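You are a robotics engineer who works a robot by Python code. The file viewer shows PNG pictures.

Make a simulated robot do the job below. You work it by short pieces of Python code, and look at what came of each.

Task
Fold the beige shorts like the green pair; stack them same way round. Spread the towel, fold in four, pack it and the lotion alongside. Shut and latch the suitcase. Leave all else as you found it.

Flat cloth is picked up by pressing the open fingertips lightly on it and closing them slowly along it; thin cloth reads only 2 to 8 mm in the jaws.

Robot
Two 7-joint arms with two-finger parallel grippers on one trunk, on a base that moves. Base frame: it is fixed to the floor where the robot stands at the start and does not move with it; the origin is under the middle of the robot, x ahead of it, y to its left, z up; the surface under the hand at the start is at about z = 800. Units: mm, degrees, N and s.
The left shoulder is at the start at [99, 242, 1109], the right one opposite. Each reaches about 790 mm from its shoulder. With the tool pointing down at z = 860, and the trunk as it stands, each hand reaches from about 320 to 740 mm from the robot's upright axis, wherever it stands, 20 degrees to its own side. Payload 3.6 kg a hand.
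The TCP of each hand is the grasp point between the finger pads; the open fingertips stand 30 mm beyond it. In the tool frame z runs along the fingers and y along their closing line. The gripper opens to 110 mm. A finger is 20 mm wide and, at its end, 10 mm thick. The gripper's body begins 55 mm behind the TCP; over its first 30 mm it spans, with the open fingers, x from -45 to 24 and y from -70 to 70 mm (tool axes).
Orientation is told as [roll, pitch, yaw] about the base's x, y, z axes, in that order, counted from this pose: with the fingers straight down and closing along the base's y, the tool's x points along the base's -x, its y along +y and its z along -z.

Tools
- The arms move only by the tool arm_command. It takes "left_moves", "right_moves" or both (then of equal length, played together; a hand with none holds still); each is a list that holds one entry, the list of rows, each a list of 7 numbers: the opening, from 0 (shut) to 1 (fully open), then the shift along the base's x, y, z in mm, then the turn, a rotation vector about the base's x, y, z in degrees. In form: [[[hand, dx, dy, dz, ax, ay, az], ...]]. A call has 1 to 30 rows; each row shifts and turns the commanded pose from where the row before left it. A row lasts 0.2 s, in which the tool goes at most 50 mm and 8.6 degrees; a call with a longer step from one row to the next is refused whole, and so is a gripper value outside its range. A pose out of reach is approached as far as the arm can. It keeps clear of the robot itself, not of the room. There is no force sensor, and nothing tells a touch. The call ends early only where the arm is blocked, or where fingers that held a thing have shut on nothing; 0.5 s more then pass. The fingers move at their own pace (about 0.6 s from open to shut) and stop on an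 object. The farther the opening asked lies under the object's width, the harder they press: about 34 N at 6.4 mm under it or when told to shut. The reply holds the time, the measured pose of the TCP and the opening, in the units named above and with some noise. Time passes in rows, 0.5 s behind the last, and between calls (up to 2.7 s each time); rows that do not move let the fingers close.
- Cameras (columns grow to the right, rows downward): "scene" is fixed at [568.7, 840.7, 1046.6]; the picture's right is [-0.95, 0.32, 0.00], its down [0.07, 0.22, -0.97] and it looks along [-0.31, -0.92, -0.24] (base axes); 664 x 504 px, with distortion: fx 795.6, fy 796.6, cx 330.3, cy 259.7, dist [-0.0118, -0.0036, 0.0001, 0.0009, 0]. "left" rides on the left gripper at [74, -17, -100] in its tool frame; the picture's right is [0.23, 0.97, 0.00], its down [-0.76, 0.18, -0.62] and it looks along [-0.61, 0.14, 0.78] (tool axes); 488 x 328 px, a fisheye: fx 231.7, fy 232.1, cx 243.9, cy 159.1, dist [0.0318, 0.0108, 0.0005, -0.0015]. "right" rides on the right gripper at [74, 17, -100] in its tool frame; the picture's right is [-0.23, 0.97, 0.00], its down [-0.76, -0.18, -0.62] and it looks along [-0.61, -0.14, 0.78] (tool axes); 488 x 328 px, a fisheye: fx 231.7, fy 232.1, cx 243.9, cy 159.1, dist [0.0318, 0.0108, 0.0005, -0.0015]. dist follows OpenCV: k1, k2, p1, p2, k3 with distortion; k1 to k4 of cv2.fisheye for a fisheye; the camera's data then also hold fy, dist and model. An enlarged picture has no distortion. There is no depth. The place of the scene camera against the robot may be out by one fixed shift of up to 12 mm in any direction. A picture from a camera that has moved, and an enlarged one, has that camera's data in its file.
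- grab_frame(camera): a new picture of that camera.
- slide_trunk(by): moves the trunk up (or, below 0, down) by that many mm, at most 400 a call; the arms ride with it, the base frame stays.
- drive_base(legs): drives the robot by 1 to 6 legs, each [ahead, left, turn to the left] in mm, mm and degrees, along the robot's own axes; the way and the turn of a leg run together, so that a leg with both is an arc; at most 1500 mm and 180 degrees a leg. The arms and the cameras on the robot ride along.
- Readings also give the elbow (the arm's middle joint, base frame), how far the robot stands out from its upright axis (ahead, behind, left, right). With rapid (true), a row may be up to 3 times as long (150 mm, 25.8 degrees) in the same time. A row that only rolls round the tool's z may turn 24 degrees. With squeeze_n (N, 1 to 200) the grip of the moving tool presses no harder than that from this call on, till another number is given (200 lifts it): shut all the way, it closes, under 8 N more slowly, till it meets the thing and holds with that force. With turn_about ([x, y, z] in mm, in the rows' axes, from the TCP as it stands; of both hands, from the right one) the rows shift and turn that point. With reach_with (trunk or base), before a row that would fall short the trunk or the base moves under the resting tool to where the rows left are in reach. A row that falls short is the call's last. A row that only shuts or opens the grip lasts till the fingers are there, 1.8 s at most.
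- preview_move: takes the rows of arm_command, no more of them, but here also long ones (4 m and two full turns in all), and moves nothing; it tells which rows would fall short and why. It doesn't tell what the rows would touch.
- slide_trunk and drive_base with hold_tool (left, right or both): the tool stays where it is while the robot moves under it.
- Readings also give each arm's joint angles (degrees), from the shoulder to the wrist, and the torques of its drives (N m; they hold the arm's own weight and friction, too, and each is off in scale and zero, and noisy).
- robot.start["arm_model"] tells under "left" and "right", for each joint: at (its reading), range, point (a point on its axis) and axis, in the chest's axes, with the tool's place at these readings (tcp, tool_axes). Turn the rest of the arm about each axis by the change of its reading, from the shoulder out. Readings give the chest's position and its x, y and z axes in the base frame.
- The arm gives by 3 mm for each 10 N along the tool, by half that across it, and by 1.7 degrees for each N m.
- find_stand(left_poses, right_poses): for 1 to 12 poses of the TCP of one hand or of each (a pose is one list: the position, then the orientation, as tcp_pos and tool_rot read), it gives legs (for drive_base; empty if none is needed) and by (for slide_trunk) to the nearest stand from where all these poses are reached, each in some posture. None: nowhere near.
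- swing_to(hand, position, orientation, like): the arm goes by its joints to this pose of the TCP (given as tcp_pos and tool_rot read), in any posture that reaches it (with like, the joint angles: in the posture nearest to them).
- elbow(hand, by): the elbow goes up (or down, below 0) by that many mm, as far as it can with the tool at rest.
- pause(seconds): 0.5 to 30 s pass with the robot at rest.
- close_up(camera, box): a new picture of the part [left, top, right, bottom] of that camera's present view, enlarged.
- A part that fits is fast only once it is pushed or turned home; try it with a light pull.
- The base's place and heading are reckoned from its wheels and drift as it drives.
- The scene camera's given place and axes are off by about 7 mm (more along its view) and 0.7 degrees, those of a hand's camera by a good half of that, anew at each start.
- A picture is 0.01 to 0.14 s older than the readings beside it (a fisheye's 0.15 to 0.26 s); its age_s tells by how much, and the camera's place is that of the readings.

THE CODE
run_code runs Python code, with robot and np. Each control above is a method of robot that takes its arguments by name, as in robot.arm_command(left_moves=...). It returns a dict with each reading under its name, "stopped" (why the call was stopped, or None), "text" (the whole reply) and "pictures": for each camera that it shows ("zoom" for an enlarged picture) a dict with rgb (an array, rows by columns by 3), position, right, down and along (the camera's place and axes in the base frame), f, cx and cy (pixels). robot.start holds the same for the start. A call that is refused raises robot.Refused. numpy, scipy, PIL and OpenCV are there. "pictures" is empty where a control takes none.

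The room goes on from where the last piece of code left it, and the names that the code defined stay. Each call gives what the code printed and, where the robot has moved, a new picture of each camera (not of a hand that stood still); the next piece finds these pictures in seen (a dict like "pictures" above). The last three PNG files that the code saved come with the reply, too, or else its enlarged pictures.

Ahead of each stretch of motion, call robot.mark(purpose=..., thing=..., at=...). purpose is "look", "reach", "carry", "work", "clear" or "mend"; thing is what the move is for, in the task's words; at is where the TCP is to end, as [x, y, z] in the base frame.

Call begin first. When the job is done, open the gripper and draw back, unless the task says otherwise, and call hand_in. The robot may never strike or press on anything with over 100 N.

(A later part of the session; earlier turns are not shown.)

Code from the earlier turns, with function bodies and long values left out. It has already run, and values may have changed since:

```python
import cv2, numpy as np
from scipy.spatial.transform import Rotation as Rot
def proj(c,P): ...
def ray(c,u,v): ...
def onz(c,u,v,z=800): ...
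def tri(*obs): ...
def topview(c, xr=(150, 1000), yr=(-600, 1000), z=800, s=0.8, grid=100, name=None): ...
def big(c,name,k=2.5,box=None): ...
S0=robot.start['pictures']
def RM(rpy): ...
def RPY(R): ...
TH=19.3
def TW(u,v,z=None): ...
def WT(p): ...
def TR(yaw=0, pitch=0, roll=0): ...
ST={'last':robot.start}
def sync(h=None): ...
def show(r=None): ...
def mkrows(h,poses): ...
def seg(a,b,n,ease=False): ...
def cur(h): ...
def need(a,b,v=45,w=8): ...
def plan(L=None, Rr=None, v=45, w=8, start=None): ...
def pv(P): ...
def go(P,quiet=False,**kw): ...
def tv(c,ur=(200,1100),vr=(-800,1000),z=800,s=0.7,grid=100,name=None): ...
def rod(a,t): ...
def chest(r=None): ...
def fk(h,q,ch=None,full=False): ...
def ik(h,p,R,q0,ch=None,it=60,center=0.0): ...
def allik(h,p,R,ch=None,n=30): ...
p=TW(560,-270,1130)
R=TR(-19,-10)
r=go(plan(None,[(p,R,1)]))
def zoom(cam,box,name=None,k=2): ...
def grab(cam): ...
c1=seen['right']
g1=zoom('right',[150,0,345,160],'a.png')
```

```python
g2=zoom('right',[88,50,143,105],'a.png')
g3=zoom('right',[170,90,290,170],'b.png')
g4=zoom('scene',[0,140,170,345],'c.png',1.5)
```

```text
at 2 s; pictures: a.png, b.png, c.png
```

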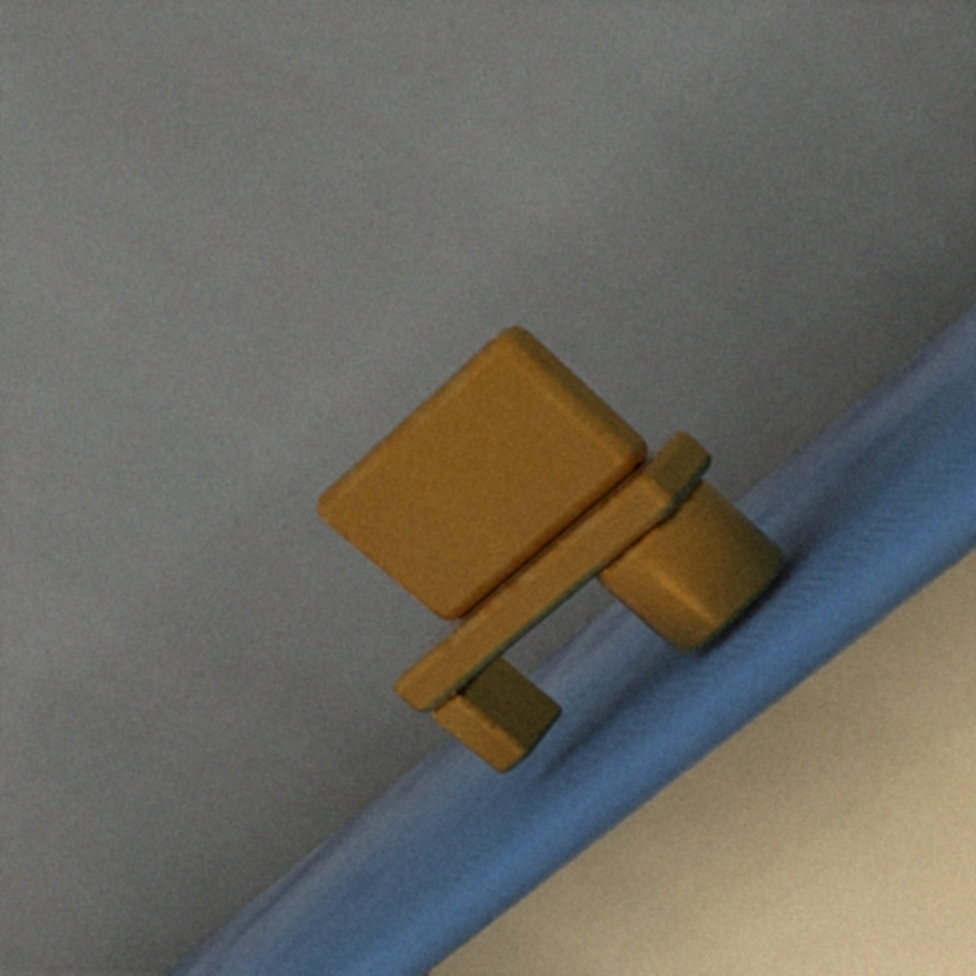

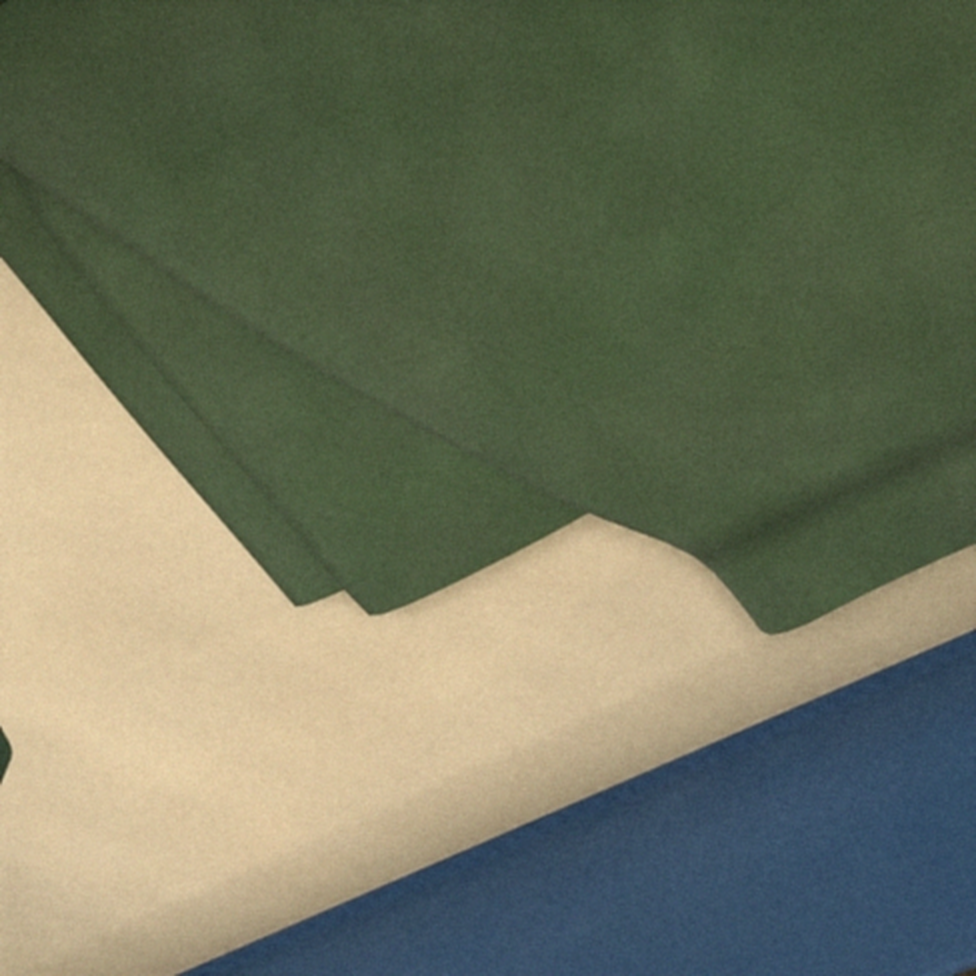

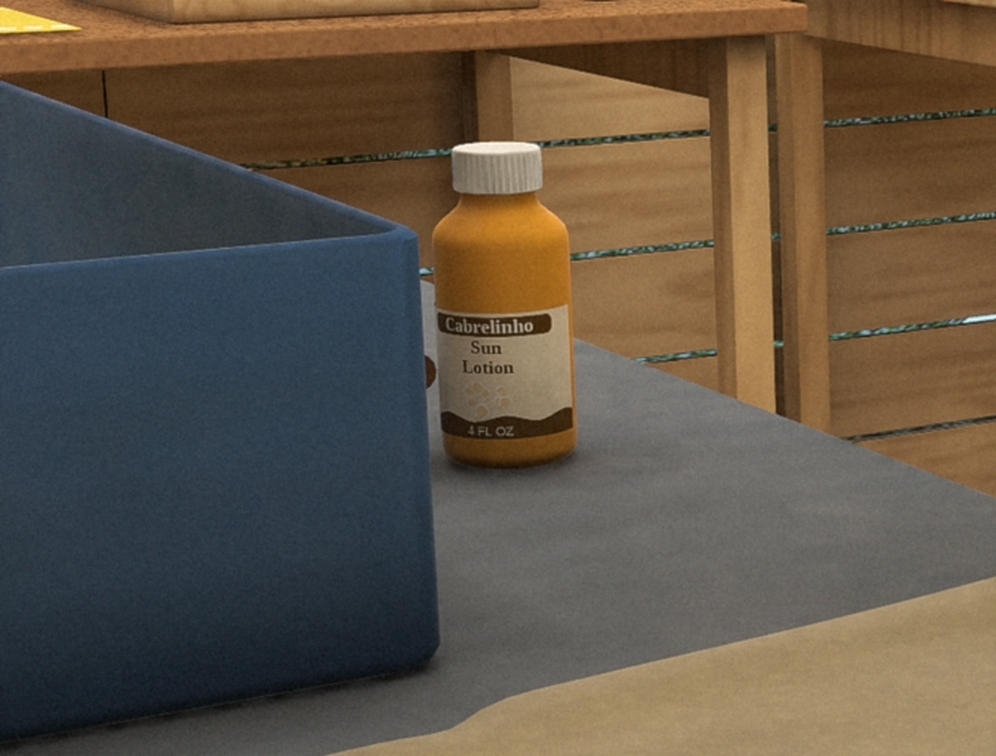

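```python
s0,l0,r0=S0['scene'],S0['left'],S0['right']
def T(*o):
    p,e=tri(*o); return WT(p),e
print('R hem outer',T((s0,272,295),(r0,201,48),(l0,16,82)),T((r0,201,48),(l0,16,82)))
print('crotch',T((s0,286,457),(r0,441,60),(l0,236,155)),T((r0,441,60),(l0,236,155)))
print('R hem inner',T((s0,453,378),(l0,183,20)))
print('L hem inner',T((s0,528,406),(l0,247,10)))
print('case corner bottom',T((s0,106,320),(r0,251,148)))
print('lotion top',T((s0,123,180),(r0,88,201),(c1,106,0)))
for z in (900,920,940): print(z,WT(onz(s0,103,204,z)),WT(onz(c1,55,161,z)),WT(onz(c1,163,199,z)),WT(onz(c1,166,225,z)))
g5=zoom('right',[30,110,200,270],'a.png')
g6=zoom('left',[0,0,488,200],'b.png')
g7=zoom('right',[380,0,488,110],'c.png')
```

```text
R hem outer (array([ 354.7, -115.8,  801. ]), [13.2, 11.1, 2.6]) (array([ 360.4, -125.7,  794.3]), [2.8, 2.8])
crotch (array([545.4, 201.9, 795.1]), [4.9, 9.0, 5.8]) (array([546.7, 200. , 796.3]), [7.1, 7.1])
R hem inner (array([349.1, 168.1, 790.7]), [3.7, 3.7])
L hem inner (array([346.9, 241. , 790.2]), [7.0, 7.0])
case corner bottom (array([ 528.4, -149.9,  799.8]), [8.8, 8.8])
lotion top (array([ 410.7, -377. ,  906.6]), [13.7, 5.3, 9.5])
900 [ 486.3 -224.   900. ] [ 532.  -781.5  900. ] [ 799.5 -656.   900. ] [ 912. -768.  900.]
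920 [ 531.1 -110.8  920. ] [ 528.8 -746.3  920. ] [ 779.4 -628.7  920. ] [ 884.7 -733.7  920. ]
940 [575.9   2.3 940. ] [ 525.5 -711.1  940. ] [ 759.2 -601.5  940. ] [ 857.4 -699.3  940. ]
at 2 s; pictures: a.png, b.png, c.png
```

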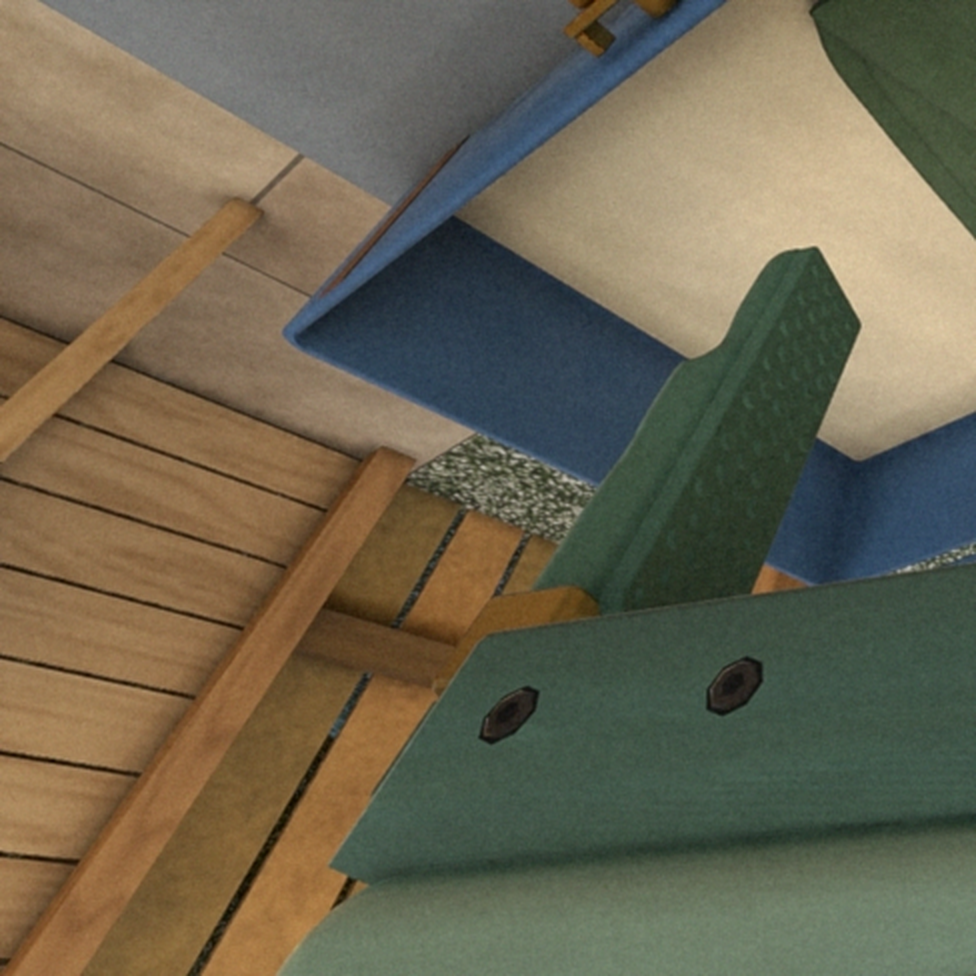

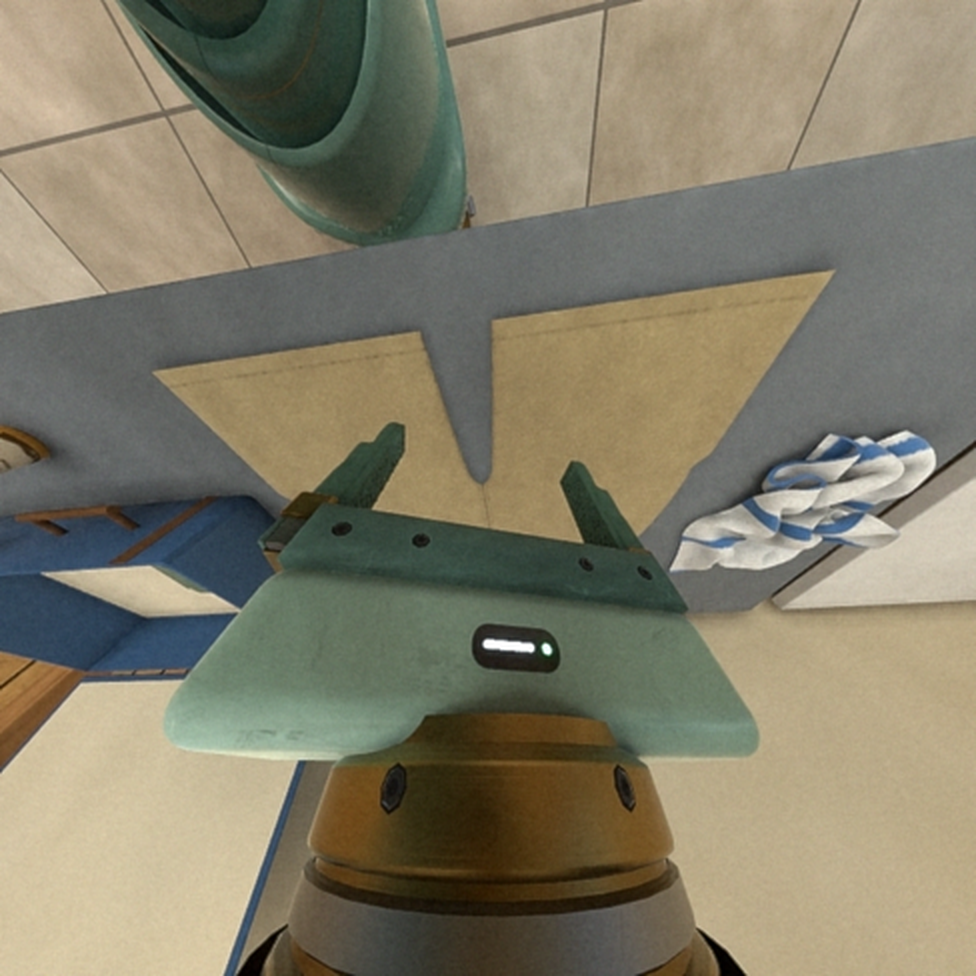

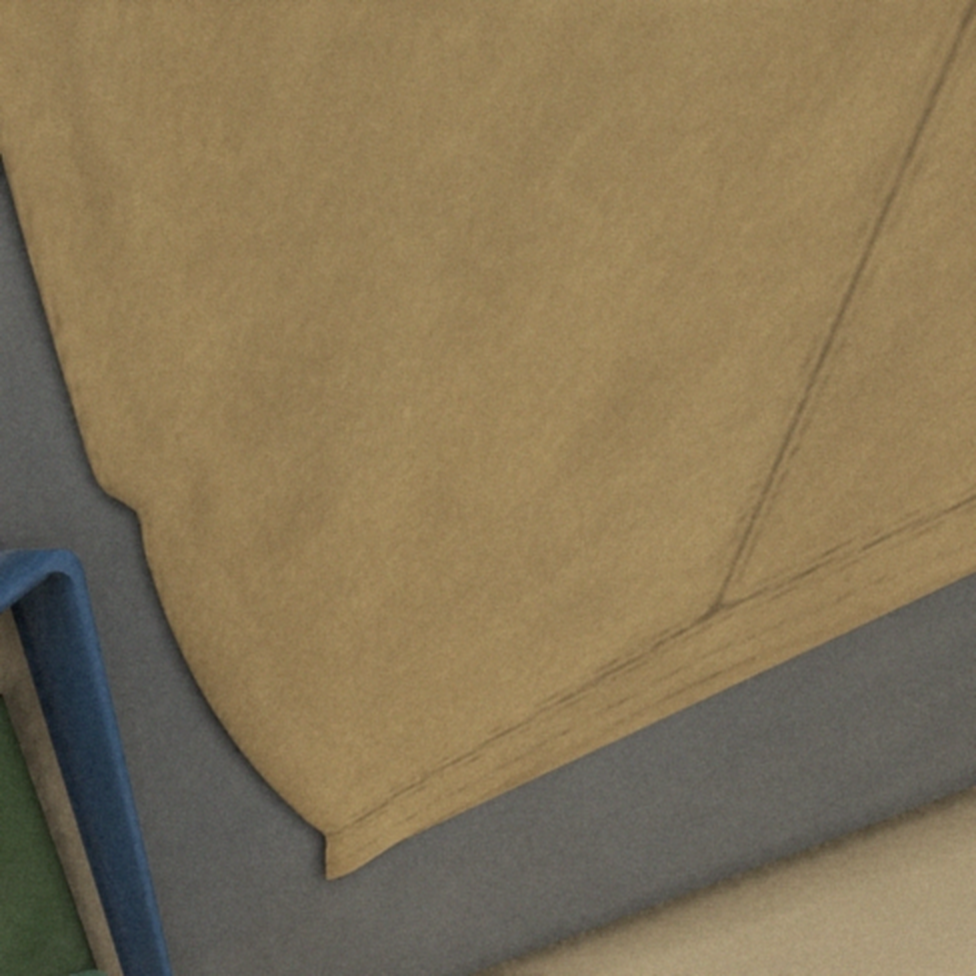

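```python
tv(g6,ur=(-100,1100),vr=(-600,1000),name='a.png',s=0.8)
def pose(u,v,z,yaw=0,pit=0,roll=0): return [float(x) for x in np.r_[TW(u,v,z),RPY(TR(yaw,pit,roll))]]
def fs(L=None,R=None):
    kw={}
    if L: kw['left_poses']=L
    if R: kw['right_poses']=R
    r=robot.find_stand(**kw); print(r['text'])
    if r.get('legs'):
        x,y,h=ST['last']['robot x, y, heading']
        for a,l,t in r['legs']:
            hh=np.radians(h+t/2); x+=a*np.cos(hh)-l*np.sin(hh); y+=a*np.sin(hh)+l*np.cos(hh); h+=t
        print('  -> approx table',WT([x,y]),h-TH)
    return r
r=fs([pose(830,390,830),pose(830,10,830),pose(830,200,1000)],[pose(375,490,830),pose(375,-90,830),pose(375,200,1080)])
r=fs([pose(830,390,830),pose(830,10,830)])
r=fs([pose(900,250,830)],[pose(900,-50,830)])
r=fs([pose(980,250,830)],[pose(980,-50,830)])
```

```text
legs: None
by: None
legs: [[150.0, 150.0, 0.0], [0.0, 0.0, -30.0]]
by: 100.0
  -> approx table [195.6  88.7] -49.6
legs: None
by: None
legs: None
by: None
at 2 s; pictures: scene, a.png
```

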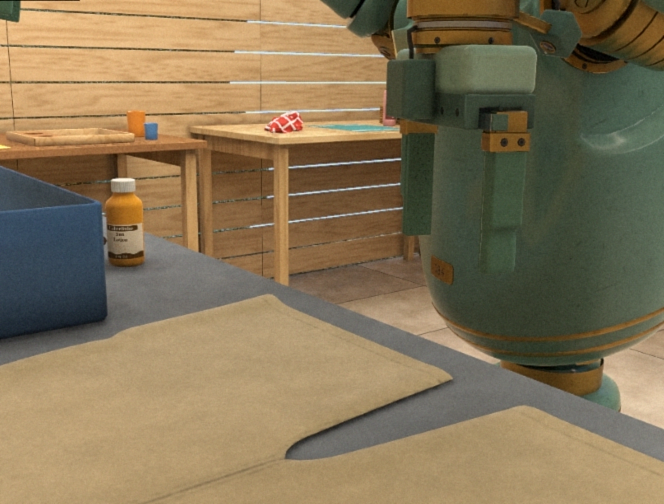

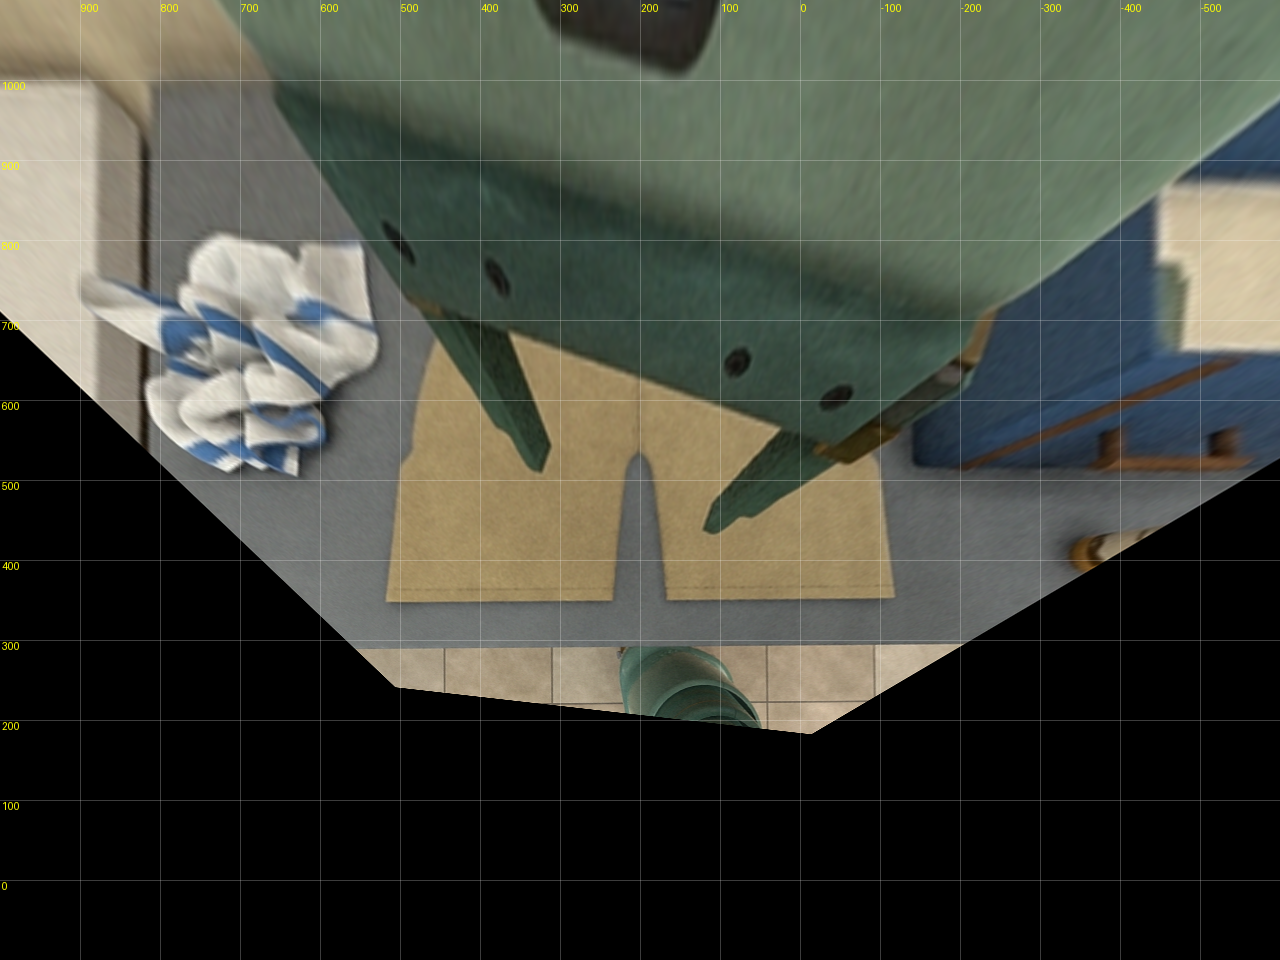

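```python
import time
for u in (760,800,840,870):
    t=time.time(); print('u',u); r=fs([pose(u,350,830)],[pose(u,50,830)]); print(time.time()-t)
print('fold tilted')
r=fs([pose(830,390,830,0,-30),pose(830,10,830,0,-30)],[pose(375,490,830),pose(375,-90,830)])
r=fs([pose(375,490,830),pose(375,-90,830)],[pose(830,390,830,0,-30),pose(830,10,830,0,-30)])
```

```text
u 760
legs: [[75.0, 225.0, 0.0], [0.0, 0.0, 15.0]]
by: 0.0
  -> approx table [150.1 184.5] -4.600000000000001
0.31366896629333496
u 800
legs: None
by: None
0.3283994197845459
u 840
legs: None
by: None
0.312730073928833
u 870
legs: None
by: None
0.3511848449707031
fold tilted
legs: None
by: None
legs: None
by: None
at 2 s; pictures: scene
```

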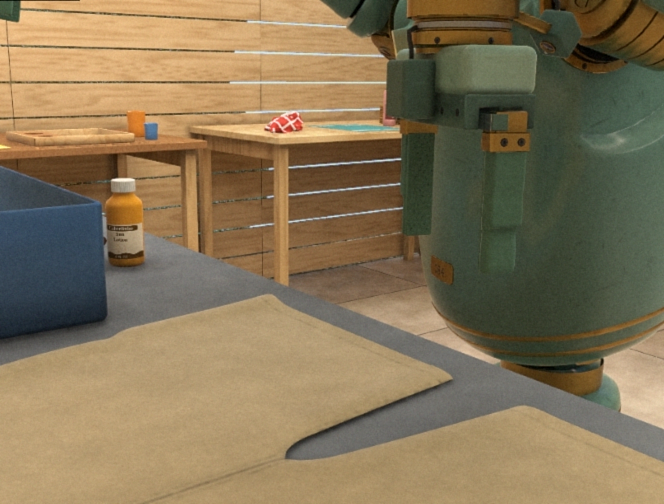

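```python
print('scene cam in wide view',proj(g6,S0['scene']['position']))
def Rz(a): return Rot.from_euler('z',a,degrees=True).as_matrix()
def basenow():
    x,y,h=ST['last']['robot x, y, heading']; return np.array([x,y,0.]),h
def asif(stand,p,R,dz=0):
    # pose p,R (base frame) seen from stand (u,v,heading in table frame) -> same relation to the robot as it stands now
    b,h=basenow(); bs=np.r_[TW(stand[0],stand[1]),0]; hs=stand[2]+TH
    M=Rz(h-hs); return b+M@(p-bs)-np.array([0,0,dz]), M@R
def pvs(stand,L=None,Rr=None,dz=0,pre=None):
    P={}
    for k,W in (('left',L),('right',Rr)):
        if W: P[k]=[asif(stand,w[0],w[1],dz)+(w[2],) for w in W]
    r=robot.preview_move(**{k+'_moves':[mkrows(k,x)] for k,x in P.items()}); print(stand,dz,r['text']); return r
def W(u,v,z,yaw=0,pit=0,roll=0,g=1.0,sp=None):
    w=(TW(u,v,z),TR(yaw,pit,roll),g)
    return w+(sp,) if sp else w
for st in ((70,500,-15),(100,500,-15),(130,500,-15),(100,450,-15),(100,550,-10),(100,500,0),(100,500,-30)):
    L=[W(700,500,1000,-25,-25,g=.5),W(820,375,900,-25,-30,g=.5),W(820,375,826,-25,-30,g=.5)]
    Rr=[W(450,400,1000,0,0,g=.5),W(390,485,900,0,0,g=.5),W(390,485,830,0,0,g=.5)]
    pvs(st,L,Rr)
```

```text
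scene cam in wide view [419.8 381.4]
(70, 500, -15) 0 right hand would fall short: row 2, 3 (row 2: the arm would meet the robot's body; short by 5.0 mm and 0.0 degrees; another posture of the arm reaches the last pose; with reach_with the robot looks for a place from which the rows are in reach)
(100, 500, -15) 0 right hand would fall short: row 2, 3 (row 2: the arm would meet the robot's body; short by 59.0 mm and 0.0 degrees; the last pose is in reach with the trunk moved by 50.0 mm; with reach_with the robot looks for a place from which the rows are in reach)
(130, 500, -15) 0 right hand would fall short: row 2, 3 (row 2: the arm would meet the robot's body; short by 99.0 mm and 0.0 degrees; the last pose is in reach with the trunk moved by 100.0 mm; with reach_with the robot looks for a place from which the rows are in reach)
(100, 450, -15) 0 right hand would fall short: row 2, 3 (row 2: the arm would meet the robot's body; short by 63.0 mm and 0.0 degrees; the last pose is in reach with the trunk moved by 50.0 mm; with reach_with the robot looks for a place from which the rows are in reach)
(100, 550, -10) 0 left hand would fall short: row 2, 3 (row 2: joint 2 at its end (1 is at the shoulder); short by 16.0 mm and 0.0 degrees; no clear posture reaches the last pose from here; it does with the base 100.0 mm ahead and 0.0 to the left; with reach_with the robot looks for a place from which the rows are in reach)
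right hand would fall short: row 2, 3 (row 2: the arm would meet the robot's body; short by 40.0 mm and 0.0 degrees; the last pose is in reach with the trunk moved by 50.0 mm; with reach_with the robot looks for a place from which the rows are in reach)
(100, 500, 0) 0 left hand would fall short: row 2, 3 (row 2: joint 2 at its end (1 is at the shoulder); short by 39.0 mm and 1.0 degrees; no clear posture reaches the last pose from here; it does with the base 71.0 mm ahead and -71.0 to the left; with reach_with the robot looks for a place from which the rows are in reach)
right hand would fall short: row 2, 3 (row 2: the arm would meet the robot's body; short by 58.0 mm and 0.0 degrees; the last pose is in reach with the trunk moved by 50.0 mm; with reach_with the robot looks for a place from which the rows are in reach)
(100, 500, -30) 0 right hand would fall short: row 2, 3 (row 2: the arm would meet the robot's body; short by 58.0 mm and 0.0 degrees; the last pose is in reach with the trunk moved by 50.0 mm; with reach_with the robot looks for a place from which the rows are in reach)
at 2 s; pictures: scene
```

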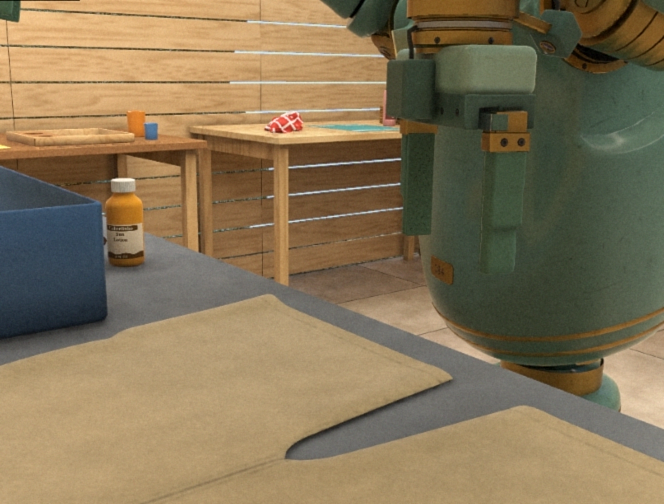

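```python
CH0=chest(robot.start)
def chest_at(stand):
    x,y,h=robot.start['robot x, y, heading']; M=Rz(stand[2]+TH-h)
    return np.r_[TW(stand[0],stand[1]),0]+M@(CH0[0]-np.array([x,y,0])), M@CH0[1]
qa=[85,38,-80,91,110,-108,87]; qb=[101,37,-104,91,-117,89,-150]
for st in ((55,500,-15),(55,500,-25),(55,480,-30),(65,550,-30),(55,450,-20)):
    ch=chest_at(st)
    print(st)
    for pit in (-10,-20,-30):
        q,e,el=ik('left',TW(820,375,826),TR(-25,pit),qa,ch,center=.3); print('  L',pit,q,round(e,1),WT(el))
    for q0 in (qb,qa):
        q,e,el=ik('right',TW(385,485,830),TR(0,0),q0,ch,center=.3); print('  R',q,round(e,1),WT(el))
g8=zoom('left',[130,85,175,130],'a.png')
g9=zoom('left',[305,120,350,165],'b.png')
```

```text
(55, 500, -15)
  L -10 [ 93.  -13.4 -66.3   2.   80.5 -81.1  29.4] 67.3 [ 468.2  540.8 1070.5]
  L -20 [ 91.5 -13.7 -66.6   2.   77.2 -69.4  26. ] 40.9 [ 466.3  539.7 1063.1]
  L -30 [ 90.2 -13.7 -67.1   2.   74.  -56.9  22.7] 15.4 [ 465.1  540.  1056.1]
  R [ 106.5   -4.3 -109.6  109.2 -116.9   83.  -105.2] 0.0 [ 396.9  213.5 1119.9]
  R [  95.9   -1.3 -101.5  109.2  109.7  -98.1  127.2] 0.0 [ 392.5  199.4 1067. ]
(55, 500, -25)
  L -10 [ 93.3  -2.5 -60.3   2.   80.5 -83.4  28.5] 26.0 [ 506.2  516.3 1072.7]
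  L -20 [ 87.3   7.3 -63.4  25.1  78.4 -78.8  38.5] 0.0 [ 524.9  566.2 1038.5]
  L -30 [ 81.3  17.6 -65.4  48.2  69.2 -73.3  50.3] 0.0 [ 533.1  622.8 1009.1]
  R [ 104.9  -14.3 -107.9   99.8 -115.6   84.8 -115.4] 0.0 [ 352.   212.5 1112. ]
  R [  92.2  -11.3  -99.    99.8  110.7 -102.7  119.7] 0.0 [ 344.9  199.8 1050.3]
(55, 480, -30)
  L -10 [ 87.8  14.5 -61.1  24.6  86.7 -91.9  39.6] 0.0 [ 545.5  540.7 1043.4]
  L -20 [ 81.8  25.8 -64.   49.9  81.3 -85.3  50.6] 0.0 [ 553.8  604.1 1017. ]
  L -30 [ 77.7  31.8 -64.9  63.   71.  -76.3  56.4] 0.0 [ 551.6  639.6 1002.5]
  R [ 102.7  -22.5 -106.3   91.9 -116.3   87.7 -120.9] 0.0 [ 330.6  212.4 1101. ]
  R [  88.7  -19.7  -97.4   91.9  110.6 -106.7  116.9] 0.0 [ 321.7  203.  1036.8]
(65, 550, -30)
  L -10 [ 93.3  -1.3 -59.6   2.   79.9 -83.7  32.5] 21.2 [ 519.8  532.3 1072.7]
  L -20 [ 86.1  11.2 -64.6  31.5  78.2 -81.2  46.9] 0.0 [ 546.4  594.5 1032.5]
  L -30 [ 81.1  19.7 -66.3  50.9  68.3 -75.3  57.2] 0.0 [ 554.8  641.8 1008.5]
  R [ 106.5  -10.7 -109.1  104.2 -115.1   82.8 -119. ] 0.0 [ 331.5  218.5 1119.8]
  R [  92.8   -7.3  -99.3  104.2  110.2 -102.2  114.9] 0.0 [ 322.3  204.2 1052.3]
(55, 450, -20)
  L -10 [ 93.2  -4.  -59.9   2.   80.6 -83.3  24.8] 25.6 [ 499.4  498.6 1072.7]
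  L -20 [ 87.    6.4 -63.2  25.9  79.1 -78.8  34.8] 0.0 [ 515.5  552.  1037.3]
  L -30 [ 81.   16.5 -65.   48.5  70.3 -72.7  45.6] 0.0 [ 519.5  608.7 1007.6]
  R [ 103.5  -17.7 -106.8   96.  -116.4   86.8 -111.2] 0.0 [ 375.5  208.3 1104.7]
  R [  91.6  -15.1  -98.8   96.   110.9 -103.2  124.9] 0.0 [ 369.9  197.3 1048.7]
at 2 s; pictures: a.png, b.png
```

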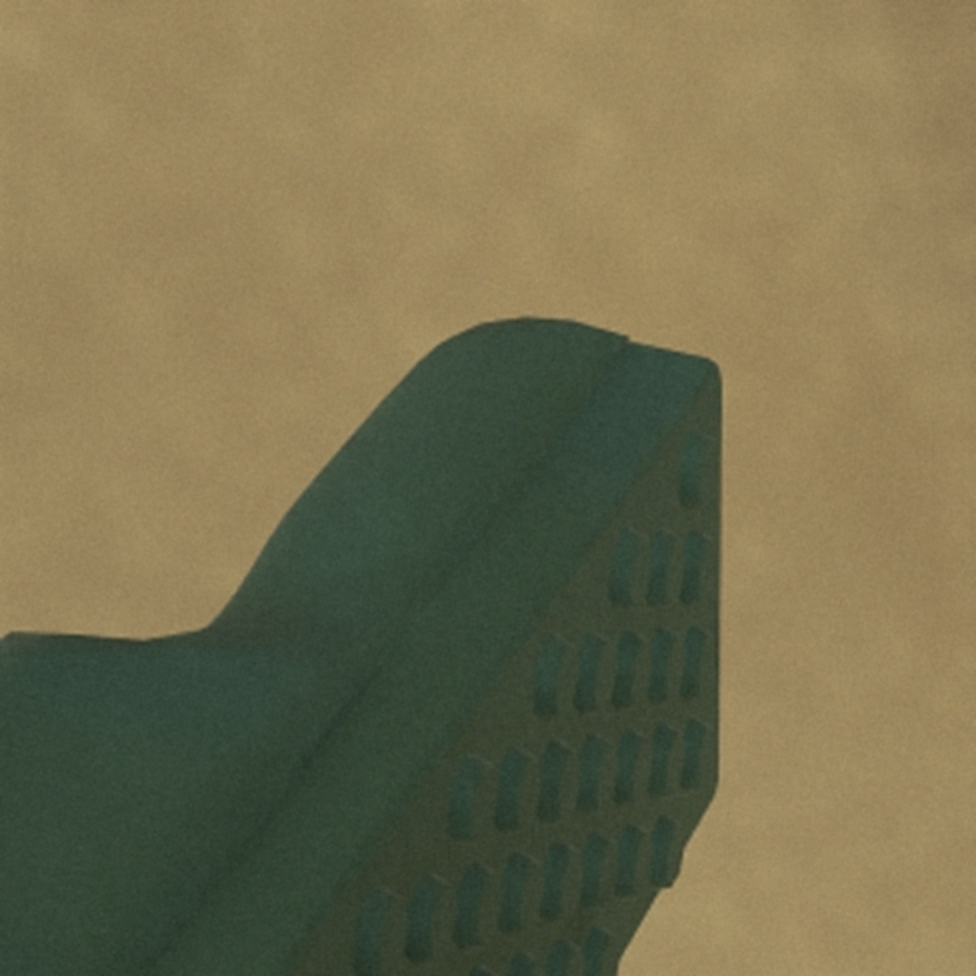

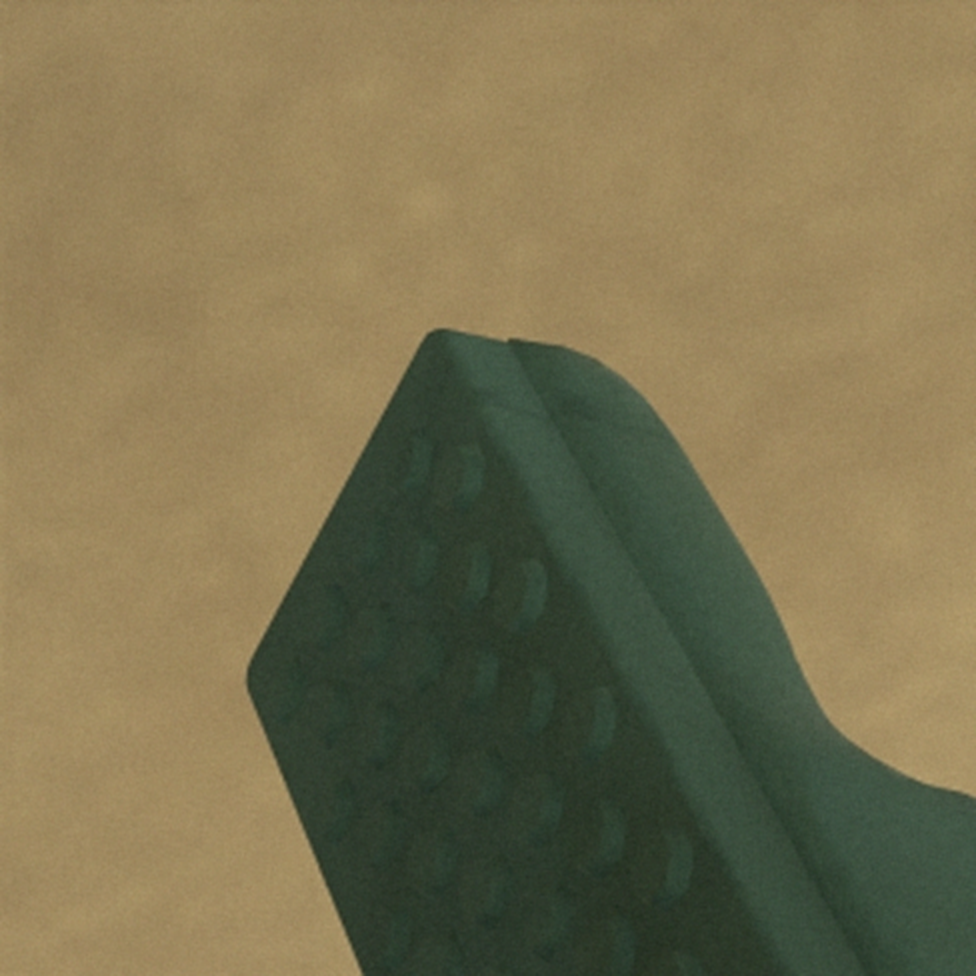

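```python
A=(55,520,-30); B=(55,220,-30)
L=[W(700,500,980,-20,-15,g=.4),W(825,372,880,-18,-20,g=.4),W(825,372,828,-18,-20,g=.4),W(815,350,905,-20,-22,g=0)]
Rr=[W(480,400,1000,0,0,g=.4),W(385,487,890,0,0,g=.4),W(385,487,828,0,0,g=.4),W(395,352,1060,0,0,g=0)]
pvs(A,L,Rr)
L=[W(700,200,980,-20,-15,g=.4),W(815,50,905,-20,-22,g=0),W(825,45,840,-18,-28,g=0),W(825,10,860,-18,-35,g=.3)]
Rr=[W(480,100,1000,0,0,g=.4),W(395,52,1060,0,0,g=0),W(385,-75,840,0,0,30,g=0),W(385,-120,860,0,0,30,g=.3)]
pvs(B,L,Rr)
print(TR(0,0,30)[:,2],WT(TR(0,0,30)[:,2]))
def legto(u,v,hd):
    b,h=basenow(); D=Rz(-h)[:2,:2]@(TW(u,v)-b[:2]); t=hd+TH-h; th=np.radians(t)
    if abs(th)>1e-4: D=np.linalg.solve(np.array([[np.sin(th),-(1-np.cos(th))],[1-np.cos(th),np.sin(th)]])/th,D)
    return [float(D[0]),float(D[1]),float(t)]
print(legto(*A))
```

```text
(55, 520, -30) 0 every row is in reach
(55, 220, -30) 0 left hand would fall short: row 2, 3, 4 (row 2: joint 1, 2 at its end (1 is at the shoulder); short by 77.0 mm and 2.0 degrees; another posture of the arm reaches the last pose; with reach_with the robot looks for a place from which the rows are in reach)
right hand would fall short: row 4 (row 4: joint 7 at its end (1 is at the shoulder); short by 42.0 mm and 0.0 degrees; another posture of the arm reaches the last pose; with reach_with the robot looks for a place from which the rows are in reach)
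[-0.2  0.5 -0.9] [ 0.   0.5 -0.9]
[-172.99025043875417, 496.2596934015231, -10.399999999999999]
at 2 s; pictures: scene
```

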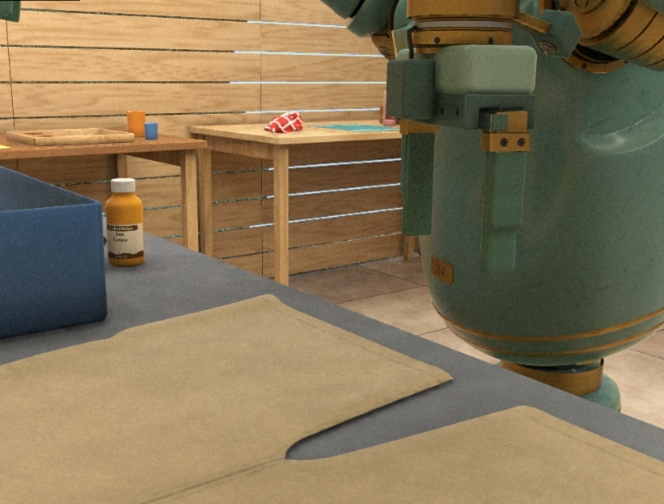

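```python
def drive(legs,**kw):
    r=robot.drive_base(legs=legs,**kw); ST['last']=r
    sync(); 
    if r['stopped']: print(r['text'])
    show(r); b,h=basenow(); print('  stand',WT(b[:2]),round(h-TH,1)); return r
robot.mark(purpose='reach',thing='beige shorts',at=TW(825,372,828).tolist())
r=drive([legto(*A)])
print(r['text'])
```

```text
t 5.8 stopped None base [-123.2, 509.8, -10.6] trunk [-227.0, 536.0]
  left uvz [500.8 664.2 956.9] rpy(table) [ -0.3   0.3 -30.1] open 110.1 cmd [500.8 664.2 956.9] q [ 28. 104. -12. 143. 132. -98.  79.] elb [ 417.2  939.9 1181.9]
  right uvz [ 550.   151.2 1129.5] rpy(table) [  0.2 -10.1 -29.6] open 110.1 cmd [ 550.   151.2 1129.5] q [ 134.    8. -107.   57. -101.  110. -170.] elb [ 242.5  111.2 1263.9]
  stand [ 52.2 521.9] -29.9
t: 5.8
left_tcp_pos: [253.1, 792.4, 956.9]
left_tool_rot: [-0.3, 0.3, -10.8]
left_opening: 110.1
left_joint angles: [28.1, 103.5, -11.8, 142.6, 131.6, -98.5, 78.6]
left_joint torques: [2.1, 7.45, 6.97, -1.4, 0.36, 0.05, 0.11]
left_elbow: [83.1, 1025.0, 1181.9]
right_tcp_pos: [469.1, 324.5, 1129.5]
right_tool_rot: [0.2, -10.1, -10.3]
right_opening: 110.1
right_joint angles: [134.0, 8.4, -106.6, 57.4, -100.8, 110.1, -169.9]
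right_joint torques: [19.22, 1.29, 5.35, -2.32, -0.01, -0.28, -0.04]
right_elbow: [192.1, 185.1, 1263.9]
trunk travel left (down, up): [-227.0, 536.0]
robot x, y, heading: [-123.2, 509.8, -10.6]
stands out: [650.0, 280.0, 620.0, 340.0]
chest position: [-46.0, 493.0, 1113.4]
chest axes: [[0.9584, -0.18, -0.2216], [0.1847, 0.9828, 0.0006], [0.2177, -0.0415, 0.9751]]
at 6 s; pictures: scene, right, left
```

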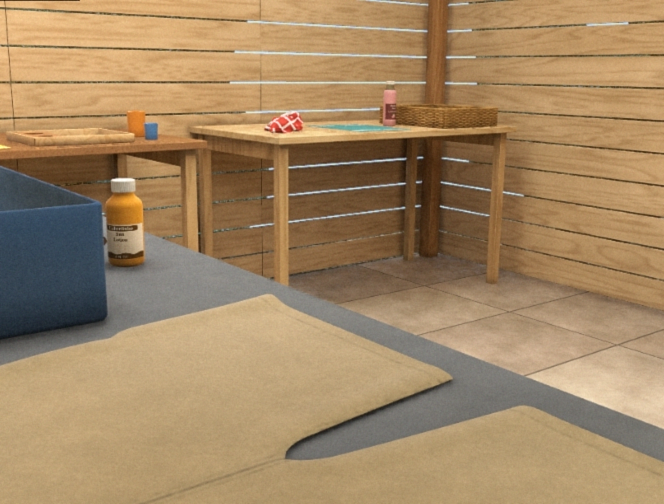

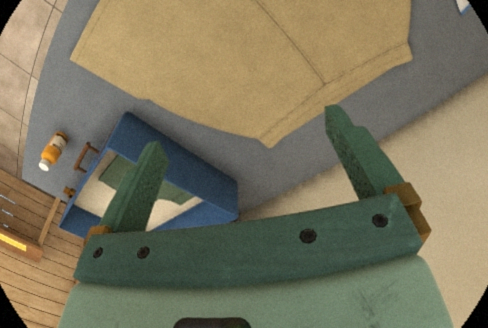

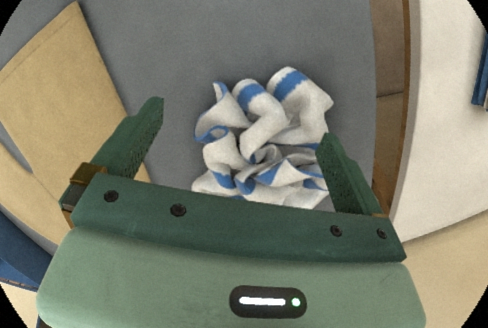

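```python
r2,l2=seen['right'],seen['left']
h1=zoom('right',[60,0,440,170]); tv(h1,ur=(250,1100),vr=(-300,700),s=1.0,name='a.png')
h2=zoom('left',[0,0,400,210]); tv(h2,ur=(250,1100),vr=(100,1100),s=1.0,name='b.png')
h3=zoom('left',[180,55,345,215],'c.png')
```

```text
at 6 s; pictures: a.png, b.png, c.png
```

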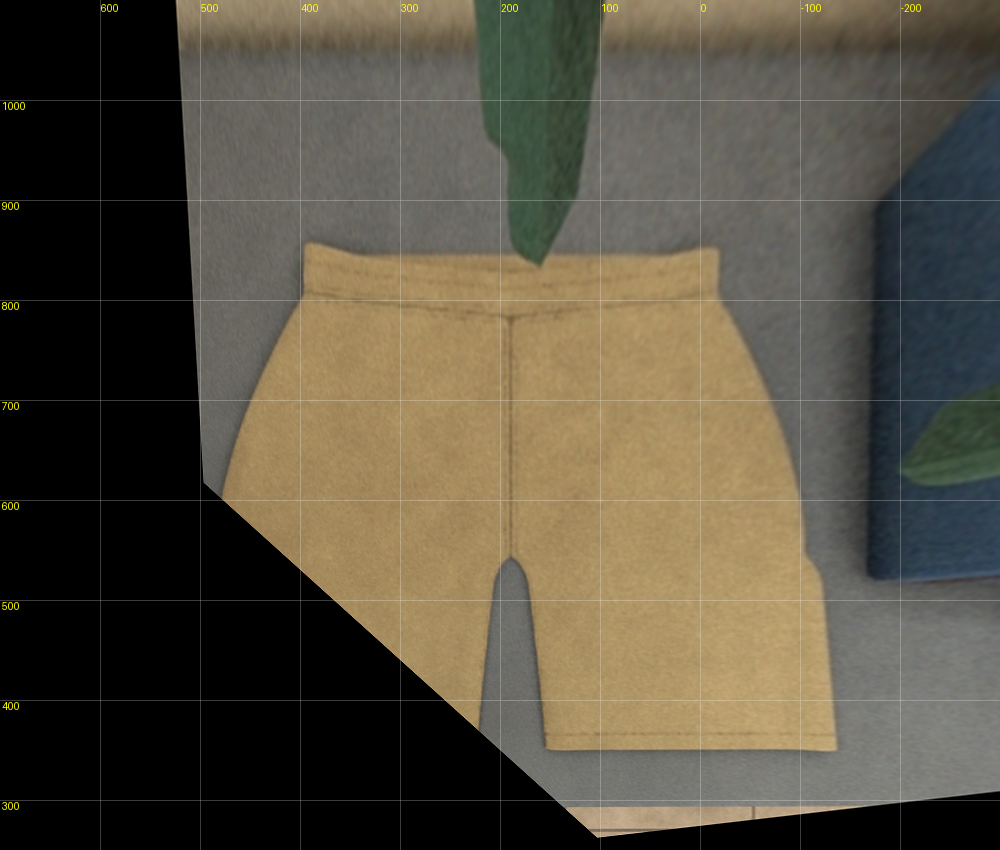

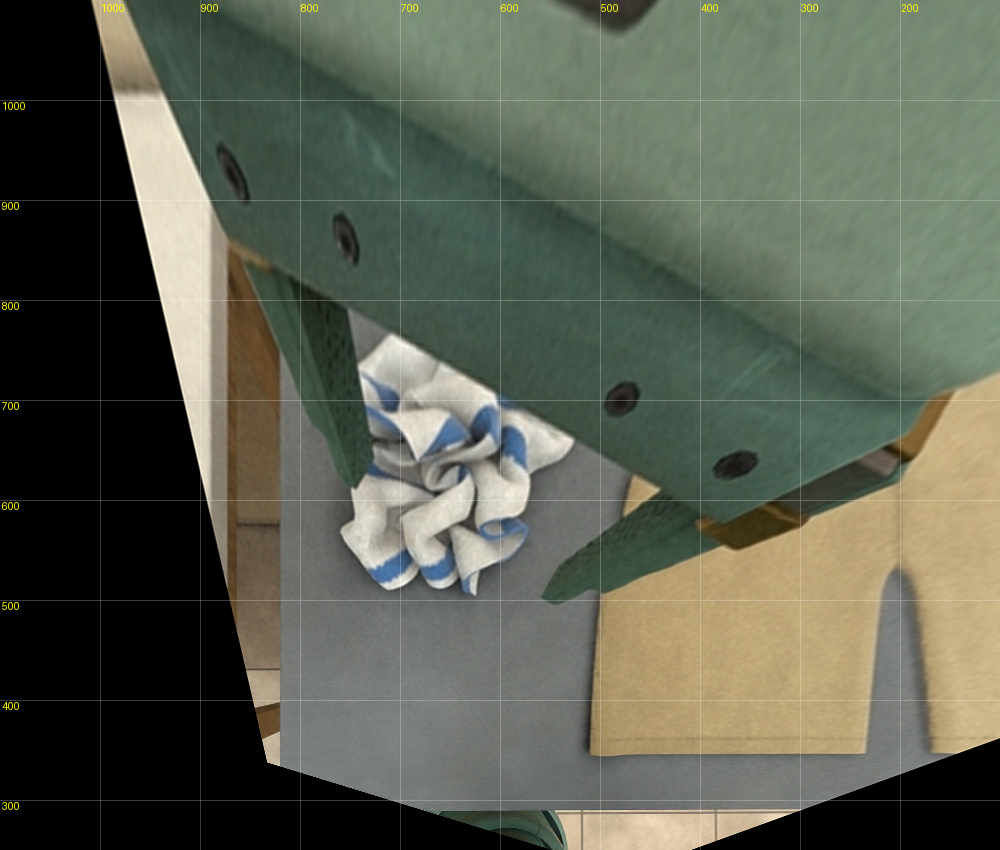

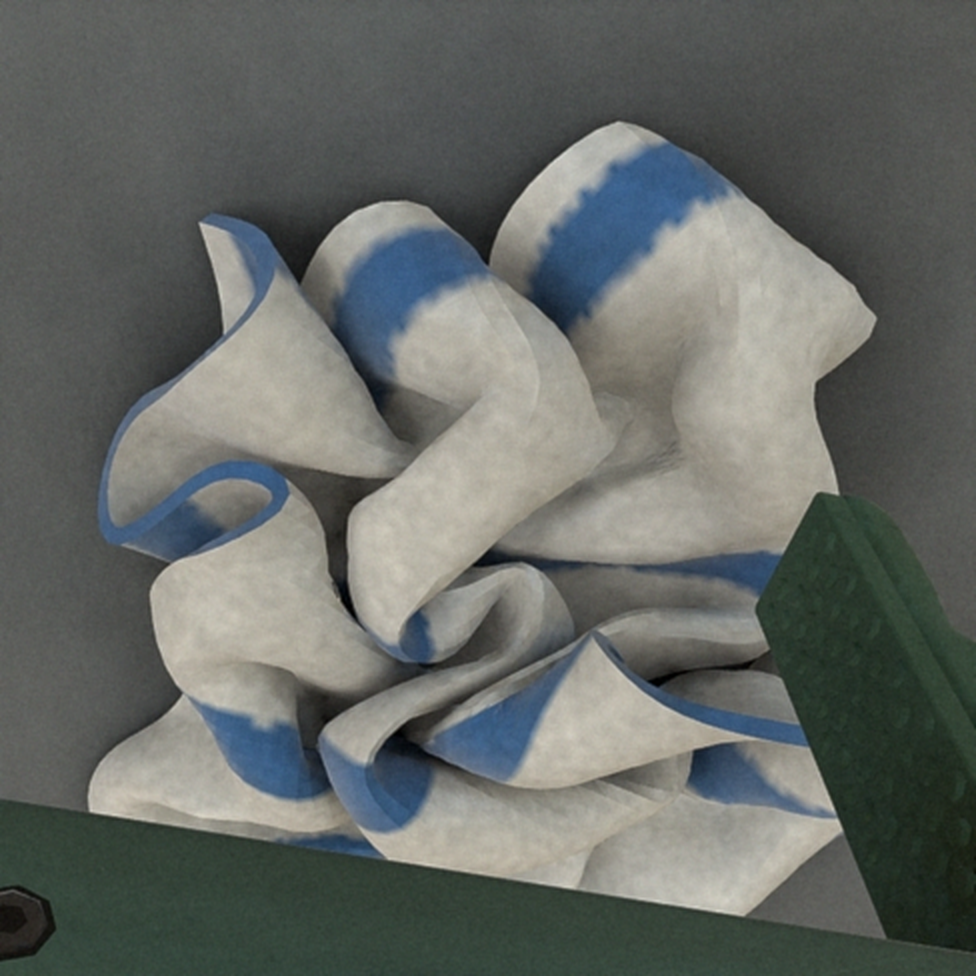

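```python
def px(c,u,v,z=800): return proj(c,TW(u,v,z))
# views: name -> (cam dict, camera id, stand id)
VIEWS={'g6':(g6,'left',0),'h2':(h2,'left',1),'r0':(r0,'right',0),'c1':(c1,'right',0),'h1':(h1,'right',1),'s0':(s0,'scene',0)}
OBS=[]
def ob(vw,pt,u,v,z=800,sig=1.0): OBS.append((vw,pt,px(VIEWS[vw][0],u,v,z),sig))
for pt,u,v in (('Lho',348,517),('Lhi',349,235),('Rhi',350,167),('Rho',353,-117),('cr',535,201)): ob('g6',pt,u,v,sig=0.7)
for pt,u,v in (('Lho',345,510),('Lhi',347,234),('Rhi',347,169),('cr',533,201)): ob('h2',pt,u,v,sig=0.7)
for pt,u,v in (('Rho',360,-124),('cr',552,205),('j',798,207)): ob('r0',pt,u,v)
for pt,u,v in (('wR',867,10),('j',795,212)): ob('c1',pt,u,v)
for pt,u,v in (('Rho',350,-137),('Rhi',351,155),('cr',543,190),('j',783,190),('wL',858,396),('wR',853,-19)): ob('h1',pt,u,v,sig=0.7)
for pt,a,b in (('Rho',272,295),('cr',286,457),('Rhi',453,378),('Lhi',528,406)): OBS.append(('s0',pt,np.array([a,b]),2.5))
LINES=[]  # (view, kind, pixel): table edges
for vw,kind,u,v in (('g6','near',290,550),('g6','near',295,-200),('g6','far',1000,750),('h2','near',290,550),('h2','near',290,320),('r0','near',302,-100),('r0','near',302,-750),('r0','far',1060,300),('c1','near',310,-650),('c1','far',1063,100),('h1','near',293,50),('h1','far',1050,400),('h1','far',1050,-100),('g6','left',815,900),('h2','left',820,400),('h2','left',820,700)):
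    LINES.append((vw,kind,px(VIEWS[vw][0],*( (v,u) if kind=='left' else (u,v)))))
FING=[(g8,'left',np.array([10,-55.05,30]),np.array([722,365])/2),(g8,'left',np.array([-10,-55.05,30]),np.array([718,790])/2),
      (g9,'left',np.array([10,55.05,30]),np.array([432,326])/2),(g9,'left',np.array([-10,55.05,30]),np.array([245,680])/2),
      (g5,'right',np.array([10,-55.05,30]),np.array([818,247])/2),(g5,'right',np.array([-10,-55.05,30]),np.array([861,324])/2),
      (g1,'right',np.array([10,55.05,30]),np.array([810,660])/2),(g1,'right',np.array([-10,55.05,30]),np.array([810,762])/2)]
def camR(c): return np.stack([c['right'],c['down'],c['along']],1)
def adj(c,d,w=None):
    # d: 6 numbers in the camera's own axes; w: world shift/turn
    R=camR(c); c2=dict(c); p=c['position']+R@d[:3]; R=R@Rot.from_rotvec(d[3:],degrees=True).as_matrix()
    if w is not None:
        M=Rot.from_rotvec(w[3:],degrees=True).as_matrix(); p=p+w[:3]; R=M@R
    c2['position']=p; c2['right'],c2['down'],c2['along']=R.T; return c2
toolpose={'left':(np.array(robot.start['left_tcp_pos']),RM(robot.start['left_tool_rot']))}
def tool_from_cam(c,h):
    Rc={'left':np.array([[0.23,0.97,0],[-0.76,0.18,-0.62],[-0.61,0.14,0.78]]),'right':np.array([[-0.23,0.97,0],[-0.76,-0.18,-0.62],[-0.61,-0.14,0.78]])}
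    return None
MOUNT={}
for h in ('left','right'):
    Rt=RM(robot.start[h+'_tool_rot']); c=S0[h]
    MOUNT[h]=(Rt.T@(c['position']-np.array(robot.start[h+'_tcp_pos'])),Rt.T@camR(c)); print(h,MOUNT[h][0],np.round(MOUNT[h][1].T,4).tolist())
def toolpt(c,h,pt):
    Rt=camR(c)@MOUNT[h][1].T; return c['position']+Rt@(pt-MOUNT[h][0])
for c,h,pt,uv in FING: print(h,proj(c,toolpt(c,h,pt)),uv,c['f'])
```

```text
left [  73.7  -17.5 -100.6] [[0.2253, 0.9743, -0.0015], [-0.7617, 0.1752, -0.6237], [-0.6075, 0.1415, 0.7817]]
right [ 73.4  16.5 -99.9] [[-0.2274, 0.9738, -0.0017], [-0.7618, -0.1789, -0.6228], [-0.6067, -0.1403, 0.7824]]
left [334.9 153.8] [361.  182.5] 1820.5
left [335.9 385.4] [359. 395.] 1820.5
left [225.8 139.9] [216. 163.] 1820.5
left [125.2 328.1] [122.5 340. ] 1820.5
right [414.8 102.5] [409.  123.5] 411.9
right [437.7 145.2] [430.5 162. ] 411.9
right [412.4 305.8] [405. 330.] 465.9
right [412.1 365.4] [405. 381.] 465.9
at 6 s; pictures: none, as the robot has not moved
```

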